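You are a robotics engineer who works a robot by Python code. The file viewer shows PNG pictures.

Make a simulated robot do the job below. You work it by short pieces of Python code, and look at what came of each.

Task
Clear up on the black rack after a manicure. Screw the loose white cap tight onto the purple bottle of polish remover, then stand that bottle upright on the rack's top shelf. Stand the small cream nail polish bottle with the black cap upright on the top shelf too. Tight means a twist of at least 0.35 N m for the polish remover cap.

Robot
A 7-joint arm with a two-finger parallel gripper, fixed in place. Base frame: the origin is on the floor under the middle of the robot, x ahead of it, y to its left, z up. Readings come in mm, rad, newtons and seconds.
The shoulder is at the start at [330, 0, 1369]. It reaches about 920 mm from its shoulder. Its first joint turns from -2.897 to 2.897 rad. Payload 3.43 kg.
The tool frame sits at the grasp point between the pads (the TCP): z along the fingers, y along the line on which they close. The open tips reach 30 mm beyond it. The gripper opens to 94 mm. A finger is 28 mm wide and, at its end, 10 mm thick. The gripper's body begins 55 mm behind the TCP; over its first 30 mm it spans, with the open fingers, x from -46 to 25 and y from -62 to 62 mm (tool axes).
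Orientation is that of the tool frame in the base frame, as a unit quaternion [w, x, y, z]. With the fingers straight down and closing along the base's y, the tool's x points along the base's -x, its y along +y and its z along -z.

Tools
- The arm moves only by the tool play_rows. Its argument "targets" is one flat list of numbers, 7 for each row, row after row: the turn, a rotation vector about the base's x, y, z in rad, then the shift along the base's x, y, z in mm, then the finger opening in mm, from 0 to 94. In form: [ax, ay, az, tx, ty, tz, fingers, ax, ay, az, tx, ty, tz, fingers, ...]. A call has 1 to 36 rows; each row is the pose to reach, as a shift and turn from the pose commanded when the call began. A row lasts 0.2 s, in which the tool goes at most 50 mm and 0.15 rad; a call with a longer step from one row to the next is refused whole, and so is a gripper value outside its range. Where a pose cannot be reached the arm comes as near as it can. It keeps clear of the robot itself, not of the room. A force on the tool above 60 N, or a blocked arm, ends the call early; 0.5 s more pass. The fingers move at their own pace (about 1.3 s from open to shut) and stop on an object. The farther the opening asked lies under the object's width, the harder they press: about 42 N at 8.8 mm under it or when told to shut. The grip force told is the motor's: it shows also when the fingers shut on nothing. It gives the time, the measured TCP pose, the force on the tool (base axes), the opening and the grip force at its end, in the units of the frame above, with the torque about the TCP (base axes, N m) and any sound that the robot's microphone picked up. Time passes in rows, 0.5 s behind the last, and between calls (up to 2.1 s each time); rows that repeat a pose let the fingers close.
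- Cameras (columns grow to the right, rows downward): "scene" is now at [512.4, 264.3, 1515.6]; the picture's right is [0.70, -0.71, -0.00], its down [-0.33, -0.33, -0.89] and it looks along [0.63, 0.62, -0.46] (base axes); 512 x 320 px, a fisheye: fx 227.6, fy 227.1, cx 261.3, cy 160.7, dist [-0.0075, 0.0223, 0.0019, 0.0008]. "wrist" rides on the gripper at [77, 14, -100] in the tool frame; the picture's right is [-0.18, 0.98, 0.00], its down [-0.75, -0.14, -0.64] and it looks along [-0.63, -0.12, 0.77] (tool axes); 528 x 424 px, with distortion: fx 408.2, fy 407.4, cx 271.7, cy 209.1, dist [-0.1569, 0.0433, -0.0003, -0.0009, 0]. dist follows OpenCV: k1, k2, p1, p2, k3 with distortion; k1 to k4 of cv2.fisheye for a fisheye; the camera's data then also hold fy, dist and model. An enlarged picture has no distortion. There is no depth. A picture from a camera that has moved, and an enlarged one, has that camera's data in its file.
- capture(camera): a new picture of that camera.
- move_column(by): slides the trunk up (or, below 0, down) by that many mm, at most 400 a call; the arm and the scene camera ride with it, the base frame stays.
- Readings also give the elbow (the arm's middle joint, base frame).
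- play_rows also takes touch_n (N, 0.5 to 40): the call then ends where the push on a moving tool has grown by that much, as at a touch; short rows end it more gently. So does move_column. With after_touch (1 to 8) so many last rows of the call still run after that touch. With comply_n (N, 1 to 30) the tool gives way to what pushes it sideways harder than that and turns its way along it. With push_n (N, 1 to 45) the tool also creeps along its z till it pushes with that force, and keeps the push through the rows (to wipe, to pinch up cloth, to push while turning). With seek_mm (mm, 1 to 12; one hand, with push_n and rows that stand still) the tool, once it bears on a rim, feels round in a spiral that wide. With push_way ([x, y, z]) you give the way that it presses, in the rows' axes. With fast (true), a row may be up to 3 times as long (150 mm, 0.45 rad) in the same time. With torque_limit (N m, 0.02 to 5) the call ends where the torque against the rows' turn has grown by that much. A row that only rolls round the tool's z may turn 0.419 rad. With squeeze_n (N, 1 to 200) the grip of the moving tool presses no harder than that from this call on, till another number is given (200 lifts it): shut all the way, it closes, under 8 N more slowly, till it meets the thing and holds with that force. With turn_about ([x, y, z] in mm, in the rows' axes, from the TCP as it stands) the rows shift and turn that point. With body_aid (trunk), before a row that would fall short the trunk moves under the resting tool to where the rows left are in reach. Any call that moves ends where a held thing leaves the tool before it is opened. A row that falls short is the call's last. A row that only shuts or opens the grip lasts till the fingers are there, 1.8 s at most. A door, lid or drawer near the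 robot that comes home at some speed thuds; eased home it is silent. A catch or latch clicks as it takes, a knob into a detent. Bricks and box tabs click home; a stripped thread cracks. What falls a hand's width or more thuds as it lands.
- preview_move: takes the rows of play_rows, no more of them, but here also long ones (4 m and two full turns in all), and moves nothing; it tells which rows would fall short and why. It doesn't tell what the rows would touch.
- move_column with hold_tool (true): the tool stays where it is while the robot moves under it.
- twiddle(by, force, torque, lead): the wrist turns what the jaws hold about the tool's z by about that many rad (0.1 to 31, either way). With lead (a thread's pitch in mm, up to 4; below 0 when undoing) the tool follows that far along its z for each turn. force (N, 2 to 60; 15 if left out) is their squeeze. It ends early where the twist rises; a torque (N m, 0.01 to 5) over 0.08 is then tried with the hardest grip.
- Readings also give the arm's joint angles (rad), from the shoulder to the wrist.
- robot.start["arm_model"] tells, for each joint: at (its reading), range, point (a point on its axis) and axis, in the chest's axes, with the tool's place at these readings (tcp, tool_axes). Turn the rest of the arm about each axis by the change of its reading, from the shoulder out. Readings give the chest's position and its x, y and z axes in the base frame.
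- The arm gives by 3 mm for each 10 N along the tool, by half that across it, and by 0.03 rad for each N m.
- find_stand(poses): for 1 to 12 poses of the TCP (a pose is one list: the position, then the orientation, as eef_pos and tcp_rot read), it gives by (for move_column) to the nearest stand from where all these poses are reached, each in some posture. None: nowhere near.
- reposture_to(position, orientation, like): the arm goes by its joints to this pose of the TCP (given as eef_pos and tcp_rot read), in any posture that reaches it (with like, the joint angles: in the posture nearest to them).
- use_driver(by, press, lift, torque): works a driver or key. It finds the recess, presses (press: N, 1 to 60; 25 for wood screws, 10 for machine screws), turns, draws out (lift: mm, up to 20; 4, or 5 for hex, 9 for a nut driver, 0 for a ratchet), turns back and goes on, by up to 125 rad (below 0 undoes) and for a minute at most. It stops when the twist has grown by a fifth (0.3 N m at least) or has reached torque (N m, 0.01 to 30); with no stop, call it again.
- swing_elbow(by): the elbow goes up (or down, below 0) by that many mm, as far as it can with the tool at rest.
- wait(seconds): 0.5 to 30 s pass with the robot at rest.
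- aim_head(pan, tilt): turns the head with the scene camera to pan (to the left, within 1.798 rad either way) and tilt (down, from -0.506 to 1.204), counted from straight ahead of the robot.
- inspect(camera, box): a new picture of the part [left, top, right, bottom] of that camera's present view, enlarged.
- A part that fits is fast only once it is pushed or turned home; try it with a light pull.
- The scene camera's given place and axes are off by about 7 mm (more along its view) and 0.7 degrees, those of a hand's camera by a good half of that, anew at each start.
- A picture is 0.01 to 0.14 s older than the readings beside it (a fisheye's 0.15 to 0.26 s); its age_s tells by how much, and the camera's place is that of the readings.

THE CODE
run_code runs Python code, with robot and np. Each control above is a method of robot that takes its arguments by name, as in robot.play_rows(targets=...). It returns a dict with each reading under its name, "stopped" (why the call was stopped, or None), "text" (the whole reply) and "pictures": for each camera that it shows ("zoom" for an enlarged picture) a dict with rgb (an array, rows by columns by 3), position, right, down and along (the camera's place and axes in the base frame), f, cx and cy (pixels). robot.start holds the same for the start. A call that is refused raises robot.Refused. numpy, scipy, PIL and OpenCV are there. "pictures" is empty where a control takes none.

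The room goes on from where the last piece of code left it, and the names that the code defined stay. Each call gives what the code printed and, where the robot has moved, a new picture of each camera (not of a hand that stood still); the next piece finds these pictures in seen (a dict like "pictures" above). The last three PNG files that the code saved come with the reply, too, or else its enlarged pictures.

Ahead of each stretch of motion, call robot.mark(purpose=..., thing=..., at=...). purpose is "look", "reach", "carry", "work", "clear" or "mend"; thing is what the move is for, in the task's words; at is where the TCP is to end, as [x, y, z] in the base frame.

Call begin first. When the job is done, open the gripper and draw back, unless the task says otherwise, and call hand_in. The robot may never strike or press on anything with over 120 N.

Request:
begin()

```text
The code runs in /workdir/runs/start0.
clock: 0.0
eef_pos: [600.5, 38.3, 1349.8]
tcp_rot: [0.0, -0.001, 1.0, -0.001]
ft_force: [0.5, -0.3, 0.1]
wrist_torque: [-0.02, -0.01, 0.0]
grip_width: 94.0
finger_force: 0.1
joint angles: [1.052, 1.834, -0.881, 2.546, 2.293, -1.698, 1.637]
elbow: [529.3, -292.3, 1487.9]
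trunk travel left (down, up): [-564.0, 46.0]
chest position: [329.8, 0.5, 1369.3]
chest axes: [[1.0, 0.0, -0.0002], [0.0, 1.0, 0.0], [0.0002, 0.0, 1.0]]
head pan, tilt: [0.778, 0.482]
at 0 s; pictures: scene, wrist
```

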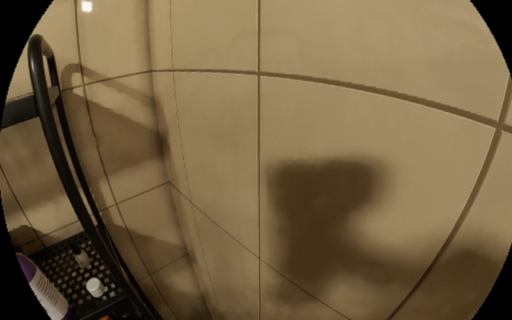

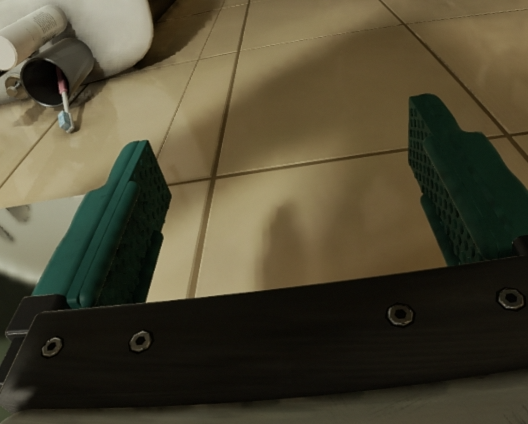

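```python
import json
s=robot.start
for k,v in s.items():
    if k=='pictures':
        for c,p in v.items():
            print(c,{a:(b if a!='rgb' else b.shape) for a,b in p.items()})
    else: print(k,v)
from PIL import Image
Image.fromarray(s['pictures']['scene']['rgb']).resize((1536,960),Image.LANCZOS).save('a.png')
```

```text
stopped None
text clock: 0.0
eef_pos: [600.5, 38.3, 1349.8]
tcp_rot: [0.0, -0.001, 1.0, -0.001]
ft_force: [0.5, -0.3, 0.1]
wrist_torque: [-0.02, -0.01, 0.0]
grip_width: 94.0
finger_force: 0.1
joint angles: [1.052, 1.834, -0.881, 2.546, 2.293, -1.698, 1.637]
elbow: [529.3, -292.3, 1487.9]
trunk travel left (down, up): [-564.0, 46.0]
chest position: [329.8, 0.5, 1369.3]
chest axes: [[1.0, 0.0, -0.0002], [0.0, 1.0, 0.0], [0.0002, 0.0, 1.0]]
head pan, tilt: [0.778, 0.482]
clock 0.0
eef_pos [600.5, 38.3, 1349.8]
tcp_rot [0.0, -0.001, 1.0, -0.001]
ft_force [0.5, -0.3, 0.1]
wrist_torque [-0.02, -0.01, 0.0]
grip_width 94.0
finger_force 0.1
joint angles [1.052, 1.834, -0.881, 2.546, 2.293, -1.698, 1.637]
elbow [529.3, -292.3, 1487.9]
trunk travel left (down, up) [-564.0, 46.0]
chest position [329.8, 0.5, 1369.3]
chest axes [[1.0, 0.0, -0.0002], [0.0, 1.0, 0.0], [0.0002, 0.0, 1.0]]
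head pan, tilt [0.778, 0.482]
scene {'position': array([ 512.4,  264.3, 1515.6]), 'right': array([ 7.026e-01, -7.116e-01, -1.000e-04]), 'down': array([-0.3299, -0.3256, -0.8861]), 'along': array([ 0.6305,  0.6226, -0.4635]), 'f': 227.6, 'cx': 261.3, 'cy': 160.7, 'fy': 227.1, 'dist': array([-0.0075,  0.0223,  0.0019,  0.0008]), 'model': 'fisheye', 'age_s': 0.224, 'rgb': (320, 512, 3)}
wrist {'position': array([ 522. ,   51.9, 1450.4]), 'right': array([ 1.834e-01,  9.830e-01, -2.000e-04]), 'down': array([ 0.7538, -0.1405,  0.642 ]), 'along': array([ 0.6311, -0.1179, -0.7668]), 'f': 408.2, 'cx': 271.7, 'cy': 209.1, 'fy': 407.4, 'dist': array([-0.1569,  0.0433, -0.0003, -0.0009,  0.    ]), 'model': 'radial', 'age_s': 0.102, 'rgb': (424, 528, 3)}
arm_model {'at': [1.05208, 1.83521, -0.88122, 2.54609, 2.29266, -1.6989, 1.63677], 'range': [[-2.86234, 2.86234], [-1.15192, 2.16421], [-2.56563, 2.56563], [0.03491, 2.56563], [-2.86234, 2.86234], [-2.00713, 2.00713], [-3.00197, 3.00197]], 'point': [[-0.2, 0.0, 100.3], [-0.2, 0.0, 0.3], [53.0, -93.3, 29.4], [199.4, -291.2, 120.3], [220.7, -188.3, 158.4], [270.2, 37.4, 187.0], [270.2, 37.5, 117.0]], 'axis': [[0.0002, 0.0, -1.0], [-0.8684, -0.4958, -0.0001], [0.4786, -0.8382, 0.2614], [-0.6526, -0.1404, 0.7446], [-0.0667, 0.9895, 0.1281], [0.9977, 0.0673, -0.0003], [-0.0003, 0.0004, -1.0]], 'slides': [False, False, False, False, False, False, False], 'tcp': [270.2, 37.5, -18.0], 'tool_axes': [[-1.0, -0.0013, 0.0003], [-0.0013, 1.0, 0.0004], [-0.0003, 0.0004, -1.0]]}
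at 0 s; pictures: a.png
```

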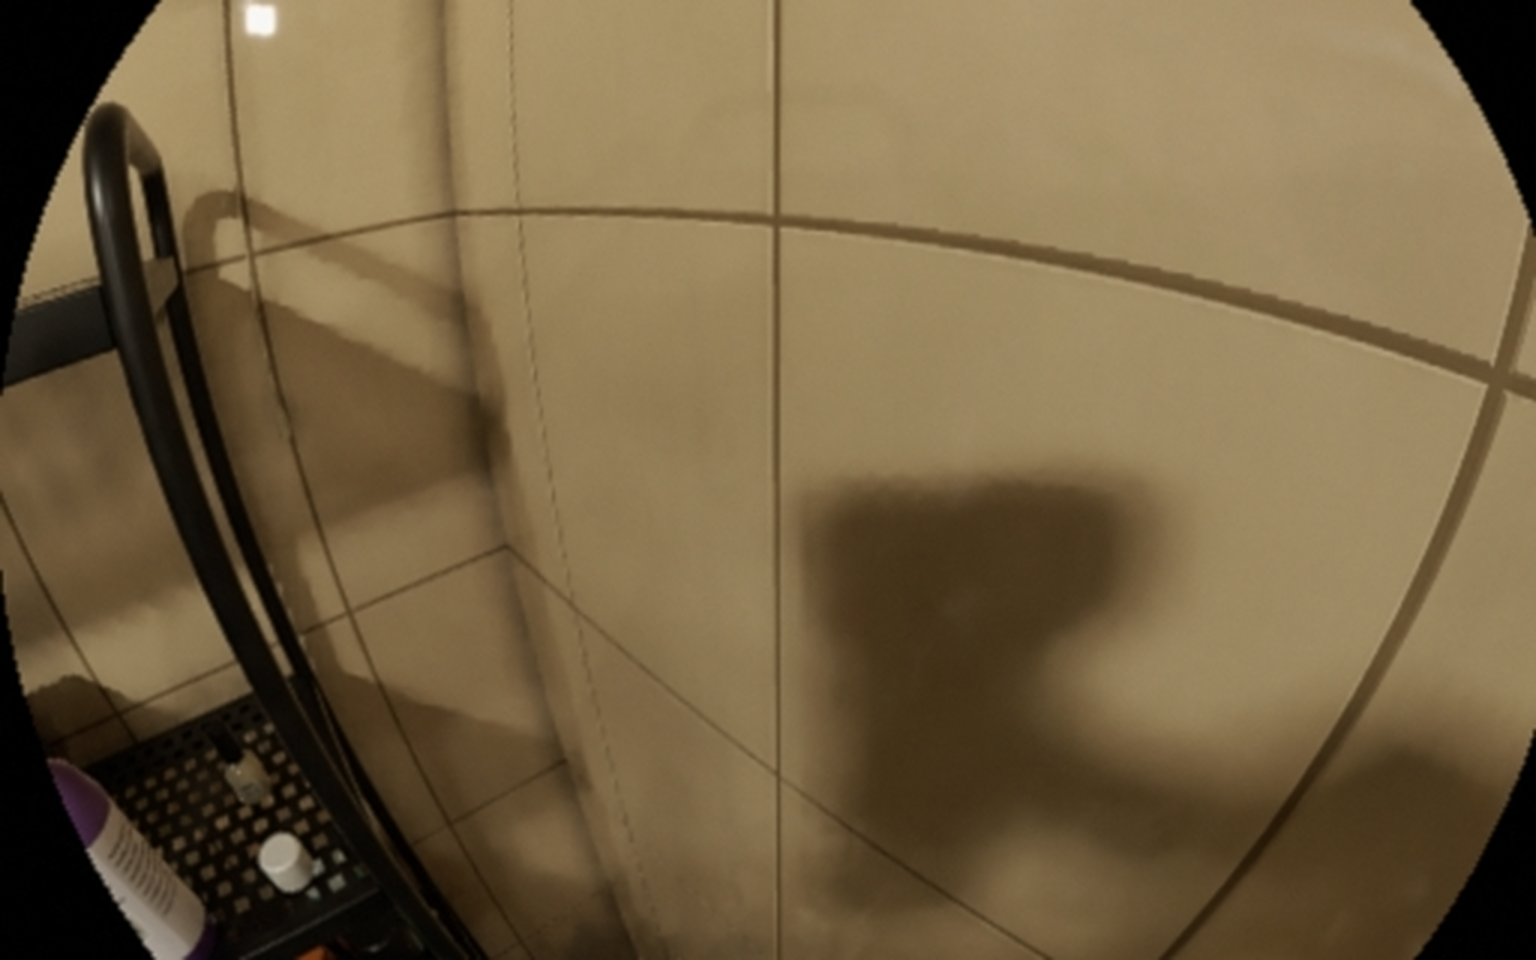

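```python
robot.mark(purpose="look",thing="black rack",at=[600.5,38.3,1349.8])
r=robot.aim_head(pan=1.75,tilt=0.55)
print(r['text'])
p=robot.capture(camera='scene')['pictures']['scene']
print({a:(b if a!='rgb' else b.shape) for a,b in p.items()})
S0=robot.start['pictures']['scene']; S1=p
Image.fromarray(p['rgb']).resize((1536,960),Image.LANCZOS).save('a.png')
```

```text
clock: 1.6
eef_pos: [600.5, 38.3, 1349.8]
tcp_rot: [0.0, -0.001, 1.0, -0.001]
ft_force: [-0.7, -0.5, 0.1]
wrist_torque: [0.01, 0.01, 0.03]
grip_width: 94.0
finger_force: 0.2
joint angles: [1.052, 1.834, -0.881, 2.546, 2.293, -1.698, 1.637]
elbow: [529.3, -292.3, 1487.9]
trunk travel left (down, up): [-564.0, 46.0]
chest position: [329.8, 0.5, 1369.3]
chest axes: [[1.0, 0.0, -0.0002], [0.0, 1.0, 0.0], [0.0002, 0.0, 1.0]]
head pan, tilt: [1.751, 0.548]
{'position': array([ 425. ,  290.3, 1509.2]), 'right': array([ 9.84e-01,  1.78e-01, -2.00e-04]), 'down': array([ 0.0926, -0.5127, -0.8536]), 'along': array([-0.152 ,  0.8399, -0.521 ]), 'f': 227.6, 'cx': 261.3, 'cy': 160.7, 'fy': 227.1, 'dist': array([-0.0075,  0.0223,  0.0019,  0.0008]), 'model': 'fisheye', 'age_s': 0.241, 'rgb': (320, 512, 3)}
at 2 s; pictures: scene, wrist, a.png
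```

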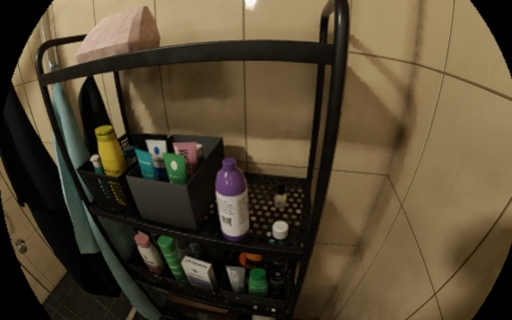

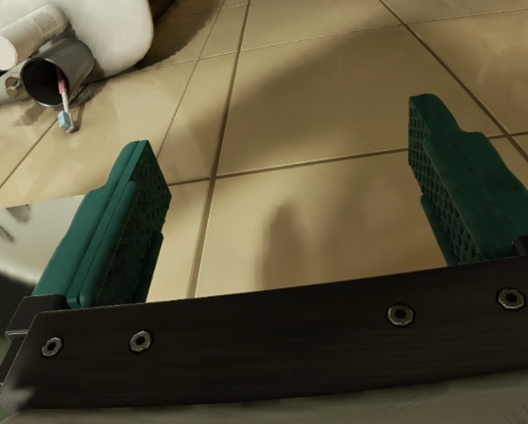

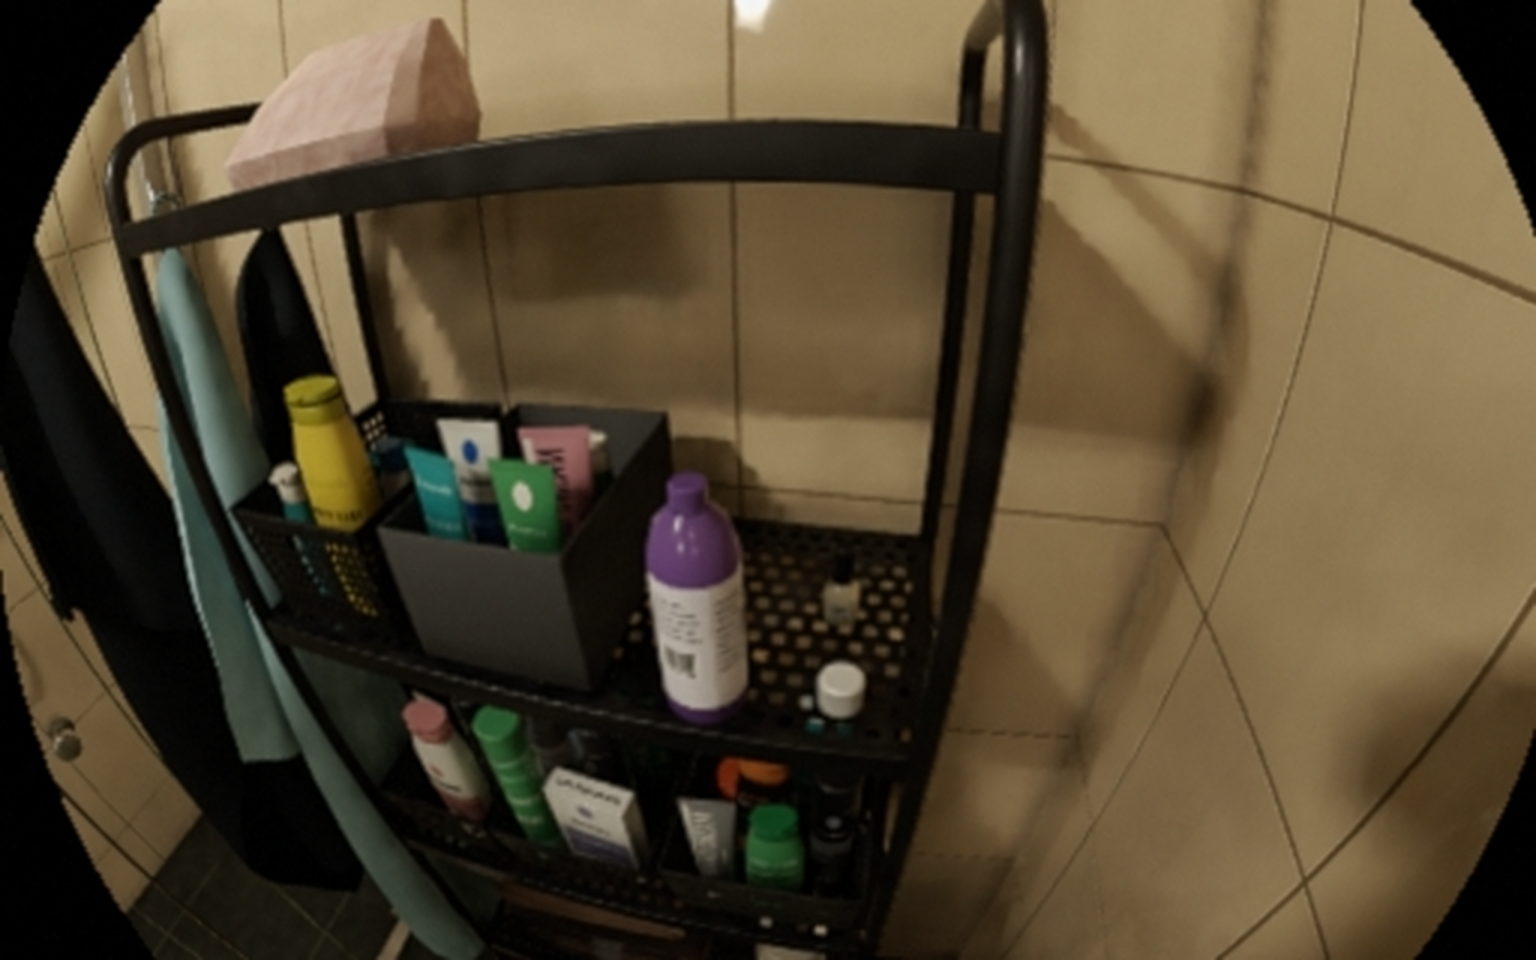

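```python
def zoom(cam,box,name=None):
    z=robot.inspect(camera=cam,box=box)['pictures']['zoom']
    if name: Image.fromarray(z['rgb']).save(name)
    return z
def info(p): print({a:(b if a!='rgb' else b.shape) for a,b in p.items()})
Z1=zoom('scene',[200,140,330,260],'z1.png'); info(Z1)
Z2=zoom('scene',[250,175,320,250],'z2.png'); info(Z2)
Z3=zoom('scene',[130,0,380,150],'z3.png'); info(Z3)
```

```text
{'position': array([ 425. ,  290.3, 1509.2]), 'right': array([ 9.84e-01,  1.78e-01, -2.00e-04]), 'down': array([ 0.0926, -0.5127, -0.8536]), 'along': array([-0.152 ,  0.8399, -0.521 ]), 'f': 813.3, 'cx': 240.3, 'cy': 97.6, 'age_s': 0.241, 'rgb': (512, 512, 3)}
{'position': array([ 425. ,  290.3, 1509.2]), 'right': array([ 9.84e-01,  1.78e-01, -2.00e-04]), 'down': array([ 0.0926, -0.5127, -0.8536]), 'along': array([-0.152 ,  0.8399, -0.521 ]), 'f': 1414.3, 'cx': 95.6, 'cy': -89.3, 'age_s': 0.241, 'rgb': (512, 512, 3)}
{'position': array([ 425. ,  290.3, 1509.2]), 'right': array([ 9.84e-01,  1.78e-01, -2.00e-04]), 'down': array([ 0.0926, -0.5127, -0.8536]), 'along': array([-0.152 ,  0.8399, -0.521 ]), 'f': 339.5, 'cx': 272.3, 'cy': 430.9, 'age_s': 0.241, 'rgb': (512, 512, 3)}
at 2 s; pictures: z1.png, z2.png, z3.png
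```

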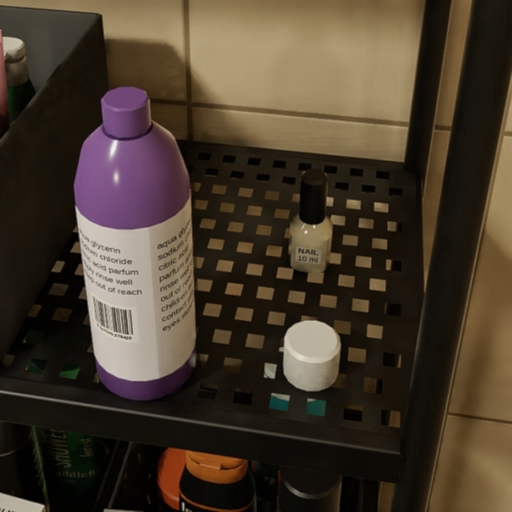

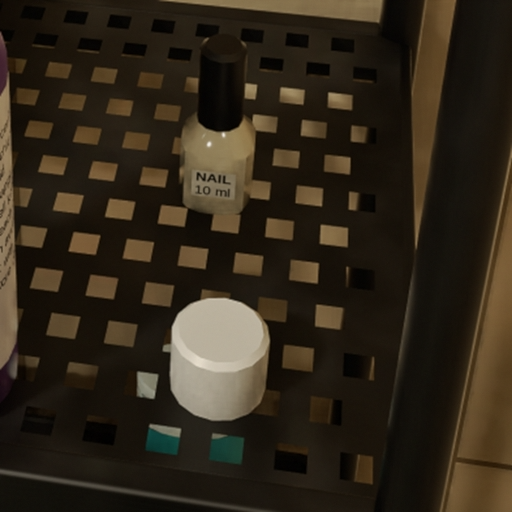

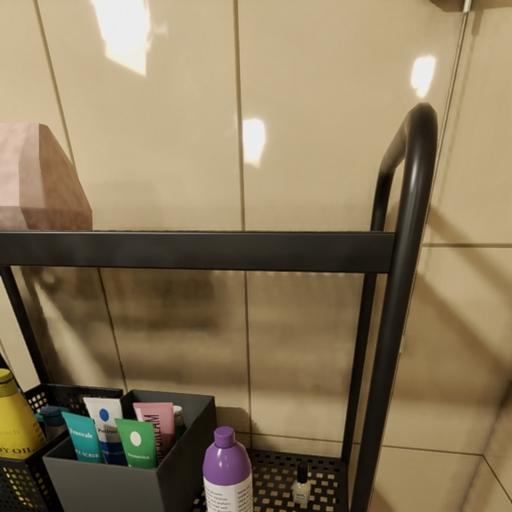

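```python
import cv2
from scipy.spatial.transform import Rotation as Rot
def ray(p,u,v):
    fx=p['f']; fy=p.get('fy',fx)
    K=np.array([[fx,0,p['cx']],[0,fy,p['cy']],[0,0,1.]])
    pt=np.array([[[u,v]]],float)
    if p.get('model')=='fisheye':
        x,y=cv2.fisheye.undistortPoints(pt,K,np.array(p['dist']))[0,0]
    elif p.get('model')=='radial':
        x,y=cv2.undistortPointsIter(pt,K,np.array(p['dist']),None,None,(3,100,1e-9))[0,0]
    else:
        x,y=(u-p['cx'])/fx,(v-p['cy'])/fy
    d=x*np.array(p['right'])+y*np.array(p['down'])+np.array(p['along'])
    return np.array(p['position'],float),d/np.linalg.norm(d)
def proj(p,X):
    X=np.atleast_2d(np.array(X,float))-p['position']
    c=np.stack([X@p['right'],X@p['down'],X@p['along']],1)
    fx=p['f']; fy=p.get('fy',fx)
    K=np.array([[fx,0,p['cx']],[0,fy,p['cy']],[0,0,1.]])
    if p.get('model')=='fisheye':
        o=cv2.fisheye.projectPoints(c[None],np.zeros(3),np.zeros(3),K,np.array(p['dist']))[0][0]
    elif p.get('model')=='radial':
        o=cv2.projectPoints(c,np.zeros(3),np.zeros(3),K,np.array(p['dist']))[0][:,0]
    else:
        o=np.stack([fx*c[:,0]/c[:,2]+p['cx'],fy*c[:,1]/c[:,2]+p['cy']],1)
    return o
def tri(*rays):
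    A=np.zeros((3,3));b=np.zeros(3)
    for o,d in rays:
        M=np.eye(3)-np.outer(d,d);A+=M;b+=M@o
    X=np.linalg.solve(A,b)
    return X.round(1),[round(float(np.linalg.norm(np.cross(X-o,d))),1) for o,d in rays]
def onz(p,u,v,z):
    o,d=ray(p,u,v); return (o+d*(z-o[2])/d[2]).round(1)
def ony(p,u,v,y):
    o,d=ray(p,u,v); return (o+d*(y-o[1])/d[1]).round(1)
Image.fromarray(S0['rgb'][220:320,0:160]).resize((1600,1000),Image.BICUBIC).save('a.png')
print('cap top',tri(ray(S0,(280+.5)/3-.5,(852+.5)/3-.5),ray(Z2,220,329)))
print('nail',tri(ray(S0,(243+.5)/3-.5,(775+.5)/3-.5),ray(Z2,218,160)))
print('wall corner',tri(ray(S0,(508+.5)/3-.5,(547+.5)/3-.5),ray(Z3,483,456)))
```

```text
cap top (array([ 408.7,  597.4, 1173.9]), [1.5, 1.5])
nail (array([ 401.2,  663.5, 1185.7]), [3.2, 3.2])
wall corner (array([ 695.3,  820.5, 1171.6]), [1.6, 1.6])
at 2 s; pictures: a.png
```

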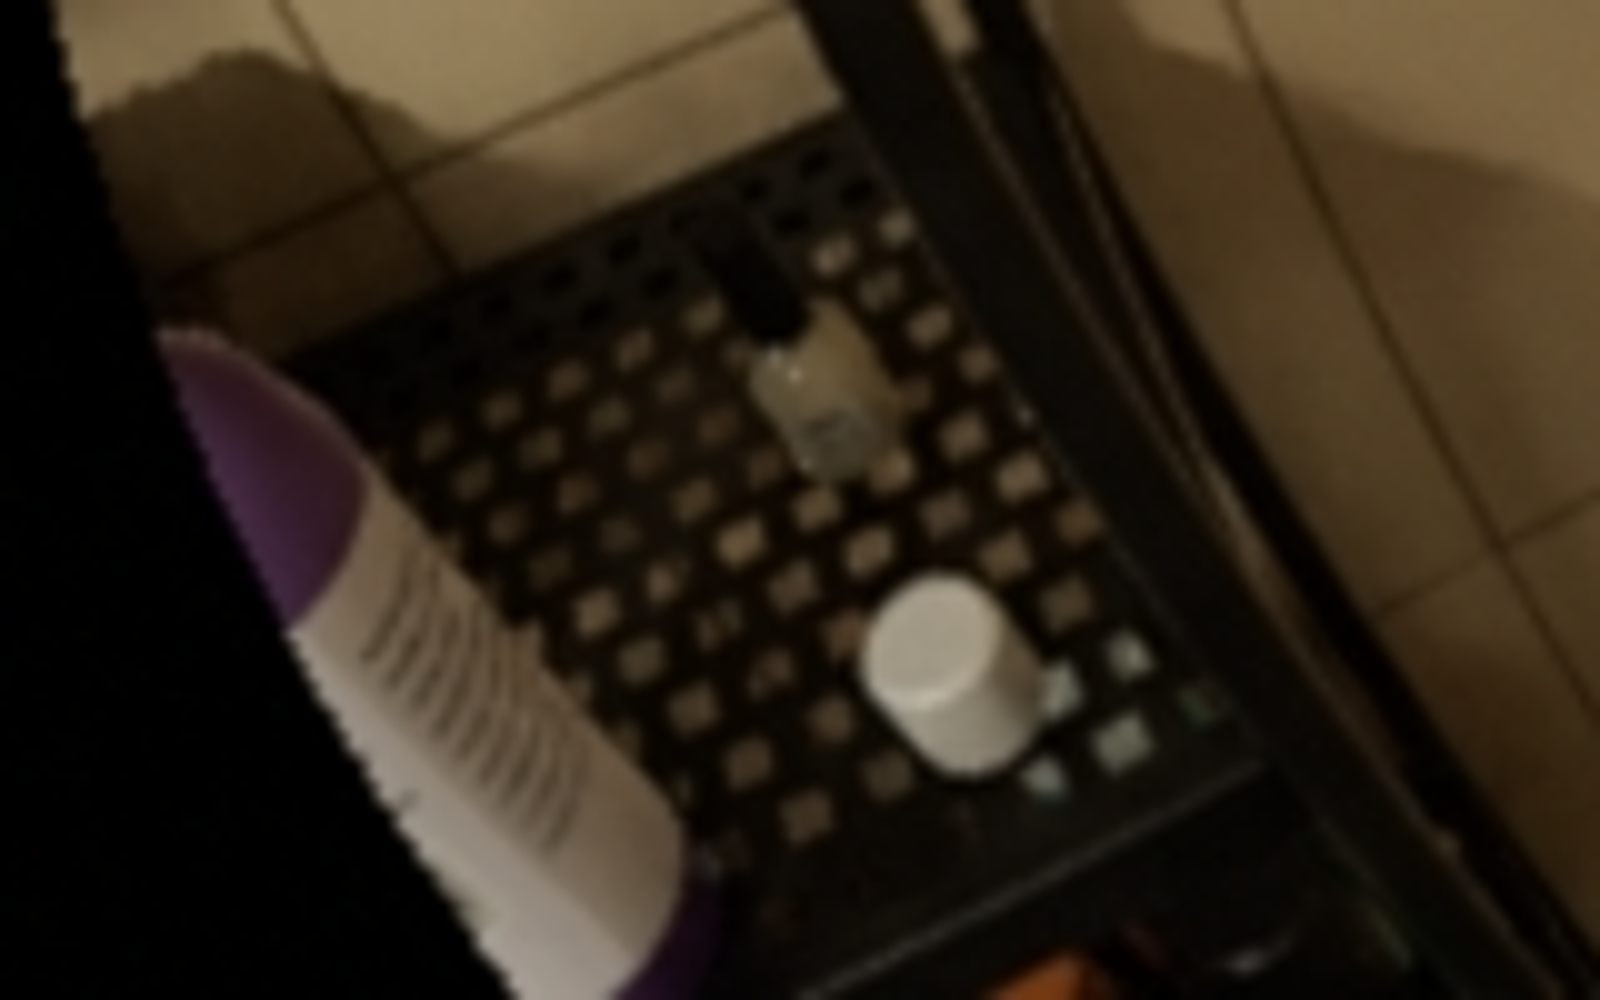

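```python
Z4=zoom('scene',[195,148,270,250],'z1.png'); info(Z4)
Z5=zoom('scene',[205,148,255,198]); 
Z6=zoom('scene',[290,0,370,80]); 
Z7=zoom('scene',[110,120,230,240]); 
Z8=zoom('scene',[60,0,180,100]); 
robot.mark(purpose="look",thing="black rack",at=[600.5,38.3,1349.8])
r=robot.aim_head(pan=0.95,tilt=0.9)
S2=robot.capture(camera='scene')['pictures']['scene']; info(S2)
Image.fromarray(S2['rgb']).resize((1536,960),Image.LANCZOS).save('a.png')
```

```text
{'position': array([ 425. ,  290.3, 1509.2]), 'right': array([ 9.84e-01,  1.78e-01, -2.00e-04]), 'down': array([ 0.0926, -0.5127, -0.8536]), 'along': array([-0.152 ,  0.8399, -0.521 ]), 'f': 1053.9, 'cx': 401.7, 'cy': 60.4, 'age_s': 0.241, 'rgb': (512, 512, 3)}
{'position': array([ 489.2,  260.5, 1477.5]), 'right': array([ 8.129e-01, -5.825e-01, -1.000e-04]), 'down': array([-0.4567, -0.6372, -0.6208]), 'along': array([ 0.3615,  0.5047, -0.784 ]), 'f': 227.6, 'cx': 261.3, 'cy': 160.7, 'fy': 227.1, 'dist': array([-0.0075,  0.0223,  0.0019,  0.0008]), 'model': 'fisheye', 'age_s': 0.238, 'rgb': (320, 512, 3)}
at 3 s; pictures: scene, wrist, z1.png, a.png
```

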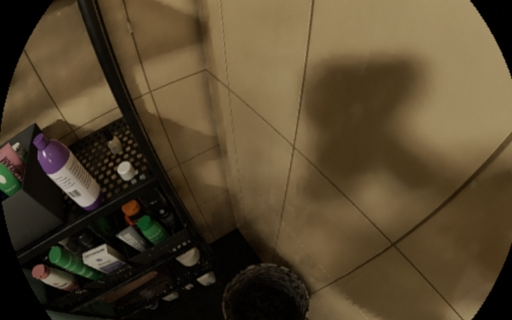

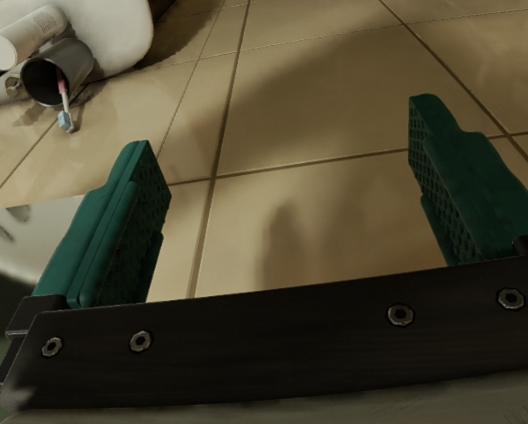

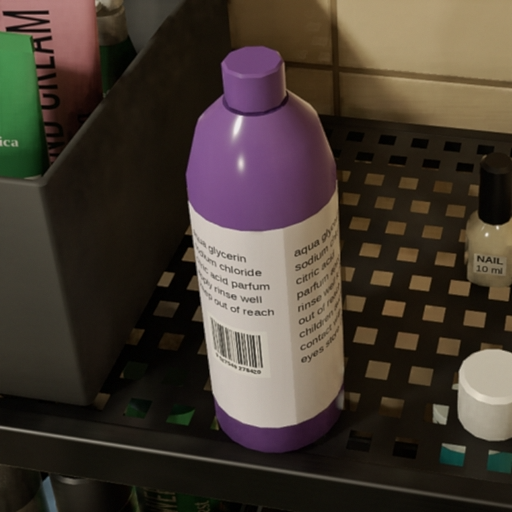

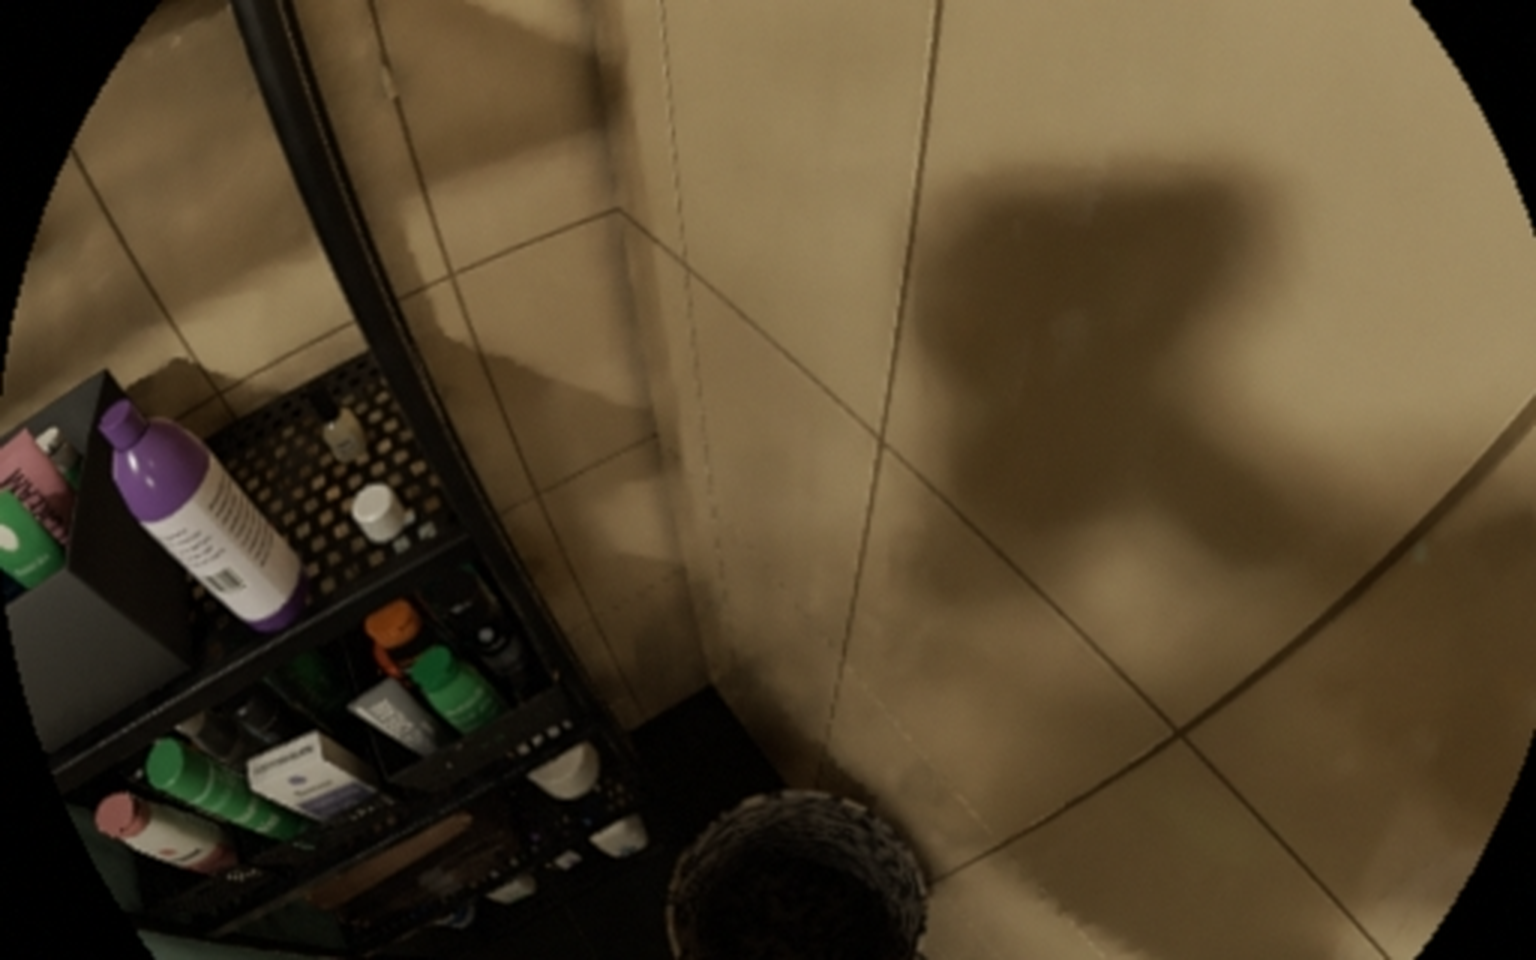

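```python
Y1=zoom('scene',[25,125,110,215],'z1.png'); info(Y1)
Y2=zoom('scene',[90,115,165,190],'z2.png'); info(Y2)
Y3=zoom('scene',[190,190,270,270],'z3.png'); info(Y3)
```

```text
{'position': array([ 489.2,  260.5, 1477.5]), 'right': array([ 8.129e-01, -5.825e-01, -1.000e-04]), 'down': array([-0.4567, -0.6372, -0.6208]), 'along': array([ 0.3615,  0.5047, -0.784 ]), 'f': 576.8, 'cx': 963.3, 'cy': 216.6, 'age_s': 0.238, 'rgb': (512, 512, 3)}
{'position': array([ 489.2,  260.5, 1477.5]), 'right': array([ 8.129e-01, -5.825e-01, -1.000e-04]), 'down': array([-0.4567, -0.6372, -0.6208]), 'along': array([ 0.3615,  0.5047, -0.784 ]), 'f': 1030.4, 'cx': 976.6, 'cy': 303.4, 'age_s': 0.238, 'rgb': (512, 512, 3)}
{'position': array([ 489.2,  260.5, 1477.5]), 'right': array([ 8.129e-01, -5.825e-01, -1.000e-04]), 'down': array([-0.4567, -0.6372, -0.6208]), 'along': array([ 0.3615,  0.5047, -0.784 ]), 'f': 1241.7, 'cx': 449.0, 'cy': -161.5, 'age_s': 0.238, 'rgb': (512, 512, 3)}
at 3 s; pictures: z1.png, z2.png, z3.png
```

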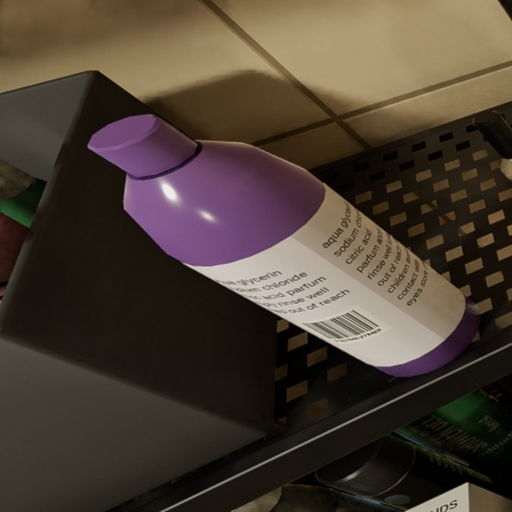

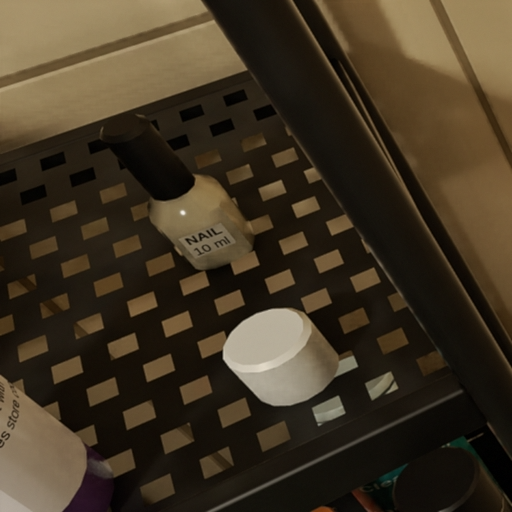

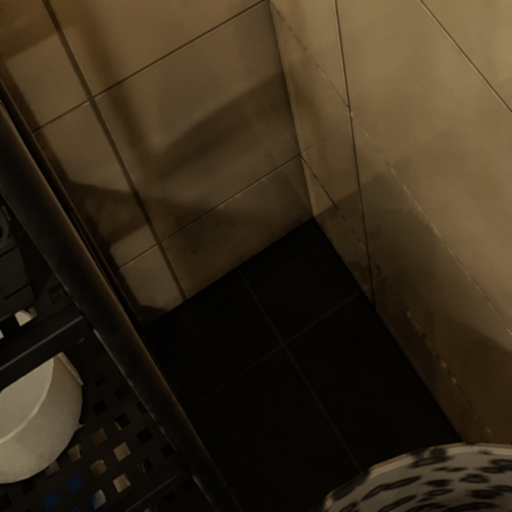

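```python
def t3(u): return (u+.5)/3-.5
print('floor corner',onz(Y3,313,217,0),onz(Y3,462,441,0),onz(Y3,145,325,0))
print('wall corner',tri(ray(S2,t3(617),t3(209)),ray(Z3,483,456)))
print('wall x1',tri(ray(S2,t3(881),t3(440)),ray(S0,t3(778),t3(775)),ray(S1,t3(1208),t3(612))))
print('wall pts',onz(S2,t3(881),t3(440),1172),onz(S2,t3(1180),t3(736),1172),onz(S2,t3(617),t3(209),1172),onz(S2,t3(220),t3(395),1172))
print('neck top',tri(ray(Y1,123,131),ray(Z4,253,60)))
print('barcode tl',tri(ray(Y1,303,324),ray(Z4,210,318)))
print('barcode br',tri(ray(Y1,381,327),ray(Z4,264,371)))
print('cap top',tri(ray(Y2,265,337),ray(Z2,220,329)))
print('nail label',tri(ray(Y2,207,241),ray(Z2,213,185)))
print('nail top',tri(ray(Y2,124,127),ray(Z2,223,47)))
print('box back corner',tri(ray(Y1,95,71),ray(Z1,101,14)))
print('box front corner',tri(ray(Y1,1,331),ray(Z4,39,181)))
print('tile cross',tri(ray(Y1,338,119),ray(Z4,336,70)))
print('shelf rim right end',tri(ray(Y2,466,413),ray(Z2,376,511)))
```

```text
floor corner [691.5 828.7   0. ] [691.3 518.4   0. ] [465.5 832.5   0. ]
wall corner (array([ 692.6,  814.8, 1173.5]), [0.1, 0.1])
wall x1 (array([ 443.7,  237.2, 1549.3]), [18.3, 44.4, 47.4])
wall pts [ 696.8  450.4 1172. ] [ 697.   208.9 1172. ] [ 693.8  817.8 1172. ] [ 289.8  820.8 1172. ]
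neck top (array([ 321.6,  581.1, 1323.9]), [0.5, 0.5])
barcode tl (array([ 304.2,  558. , 1223.1]), [0.2, 0.2])
barcode br (array([ 326.7,  548.9, 1209.1]), [0.1, 0.1])
cap top (array([ 408.4,  594.5, 1174.7]), [0.2, 0.2])
nail label (array([ 399.1,  664.3, 1169.3]), [0.1, 0.1])
nail top (array([ 398.7,  684.7, 1214.7]), [0.5, 0.5])
box back corner (array([ 244. ,  765. , 1271.5]), [1.0, 1.0])
box front corner (array([ 237.1,  573.1, 1266.9]), [0.7, 0.7])
tile cross (array([ 290.2,  816.9, 1172.7]), [1.4, 1.4])
shelf rim right end (array([ 456.1,  555.6, 1141.8]), [7.1, 7.1])
at 3 s; pictures: none, as the robot has not moved
```

```python
def rect(p,z,x0=260,x1=490,y0=520,y1=800,s=2.5):
    xs=np.arange(x0,x1,1/s); ys=np.arange(y1,y0,-1/s)
    X,Y=np.meshgrid(xs,ys)
    uv=proj(p,np.stack([X.ravel(),Y.ravel(),np.full(X.size,z)],1)).astype(np.float32).reshape(*X.shape,2)
    return cv2.remap(p['rgb'],uv[...,0],uv[...,1],cv2.INTER_LINEAR)
def gam(a,g=0.5): return (255*(a/255.)**g).astype(np.uint8)
for z in range(1138,1164,2):
    a=rect(Z1,z,370,440,640,658)[...,0].astype(float); b=rect(Y2,z,370,440,640,658)[...,0].astype(float)
    print(z,round(np.corrcoef(a.ravel(),b.ravel())[0,1],3),end='; ')
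Image.fromarray(gam(np.hstack([rect(Z1,1150),rect(Y2,1150)]))).save('a.png')
Image.fromarray(gam(np.hstack([Z6['rgb'],Z8['rgb']]),0.6)).save('b.png')
Image.fromarray(gam(np.hstack([Z7['rgb'],Z5['rgb']]),0.7)).save('c.png')
```

```text
1138 0.261; 1140 0.22; 1142 0.317; 1144 0.54; 1146 0.735; 1148 0.834; 1150 0.915; 1152 0.968; 1154 0.972; 1156 0.91; 1158 0.806; 1160 0.681; 1162 0.586;
at 3 s; pictures: a.png, b.png, c.png
```

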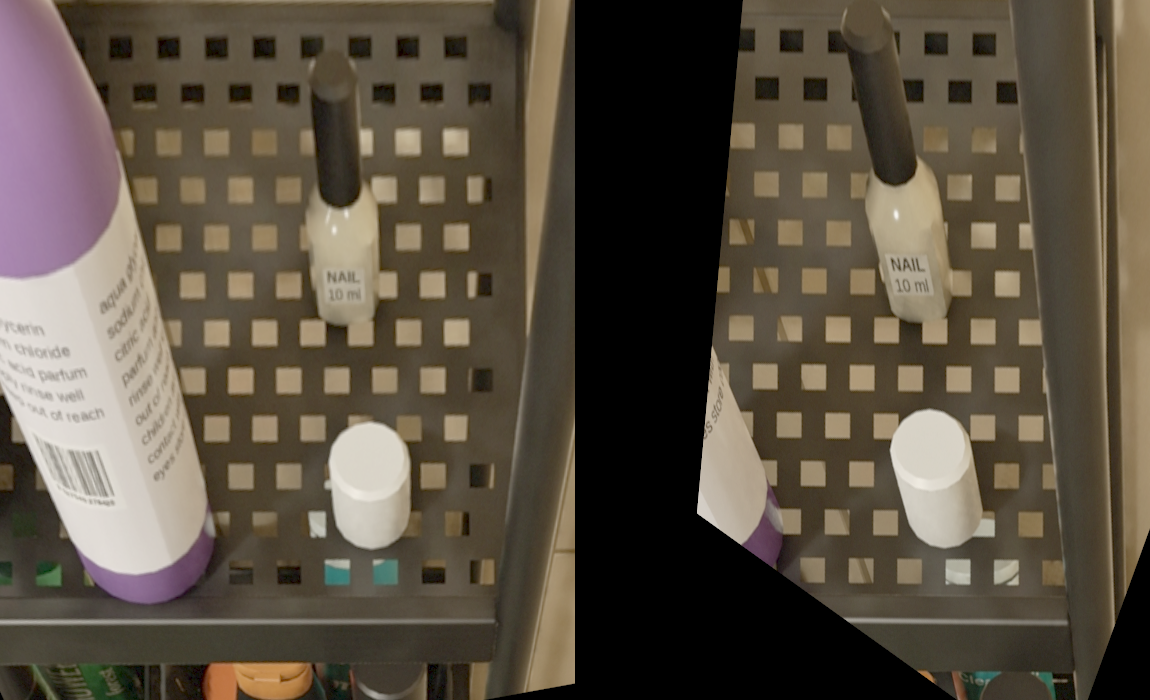

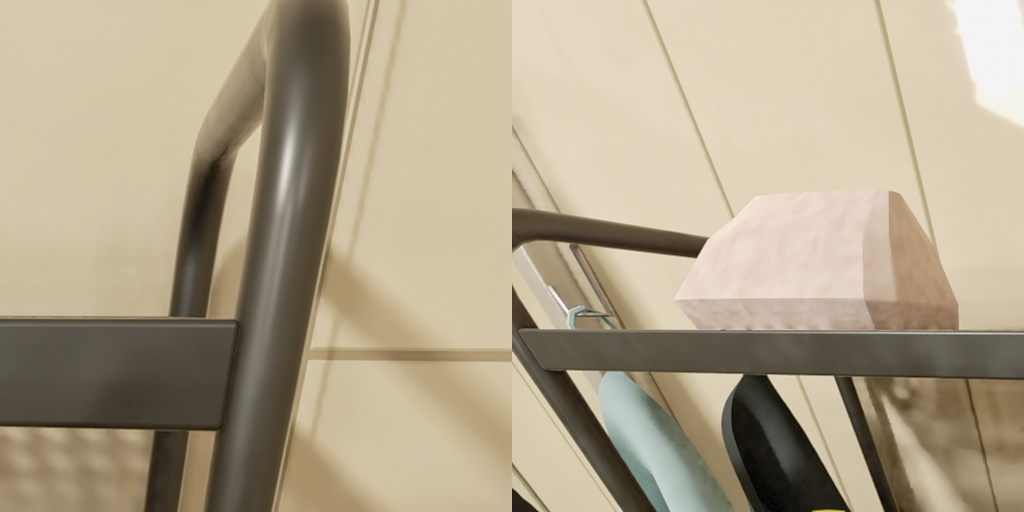

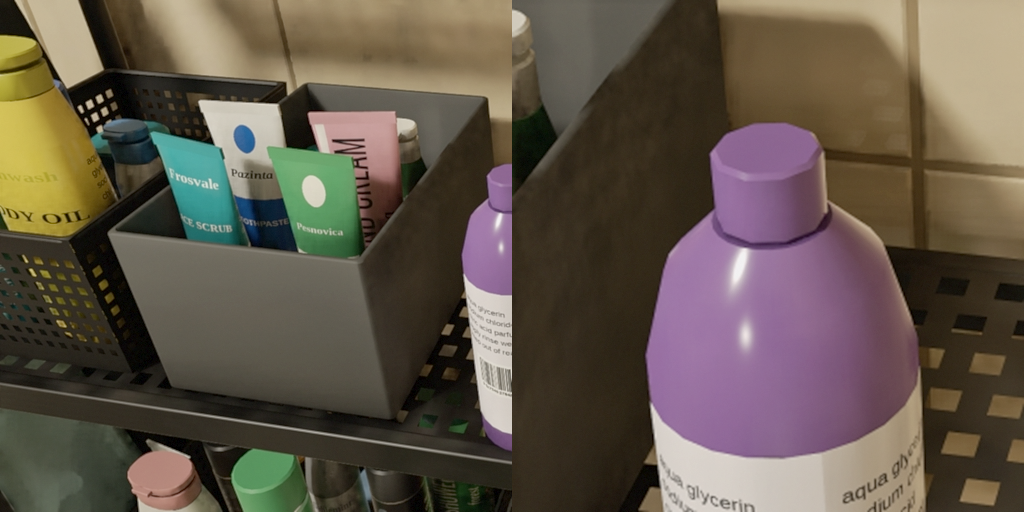

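```python
print('front edge',onz(Z1,0,392,1152),onz(Z1,400,460,1152))
for y in (548,):
    print('top shelf',ony(Z6,0,316,y),ony(Z6,238,319,y),ony(Z6,0,427,y),ony(Z6,222,430,y))
    print('post',ony(Z6,240,320,y+10),ony(Z6,314,320,y+10),ony(Z3,424,102,y+30))
    print('left',ony(Z8,8,329,y))
print('pink',[ony(Z8,446,305,y) for y in (600,700,780)],[ony(Z8,377,192,y) for y in (580,650)])
def circ(c,r,n=60):
    t=np.linspace(0,2*np.pi,n); return np.stack([c[0]+r*np.cos(t),c[1]+r*np.sin(t),np.full(n,c[2])],1)
def draw(p,curves,s=2,g=0.7):
    im=cv2.resize(gam(p['rgb'],g),None,fx=s,fy=s,interpolation=cv2.INTER_CUBIC)
    for c in curves:
        uv=(proj(p,c)+.5)*s-.5
        cv2.polylines(im,[(uv*16).astype(np.int32)],False,(0,255,0),1,cv2.LINE_AA,4)
    return im
B=np.array([321.3,581.5]);C=np.array([408.4,594.5]);N=np.array([398.5,680])
cur=[circ([*B,1324],11.5),circ([*B,1307],11.5),circ([*B,1272],29.5),circ([*B,1170],29.5),circ([*B,1152],26),circ([*C,1174.7],13),circ([*C,1172],15),circ([*C,1152],15),circ([*N,1152],13),circ([*N,1218],7.5),circ([*N,1187],8)]
Image.fromarray(draw(Z4,cur)).save('a.png');Image.fromarray(draw(Z2,cur)).save('b.png');Image.fromarray(draw(Y2,cur)).save('c.png')
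```

```text
front edge [ 248.9  549.3 1152. ] [ 457.7  546.5 1152. ]
top shelf [ 401.1  548.  1505.3] [ 457.4  548.  1504.9] [ 402.4  548.  1480.5] [ 457.9  548.  1480.9]
post [ 459.2  558.  1504.5] [ 476.4  558.  1504.5] [ 465.2  578.  1571.3]
left [ -77.   548.  1505.1]
pink [array([ 213.7,  600. , 1518.4]), array([ 145.5,  700. , 1521.4]), array([  90.9,  780. , 1523.7])] [array([ 201.2,  580. , 1570.5]), array([ 147.1,  650. , 1585.3])]
at 3 s; pictures: a.png, b.png, c.png
```

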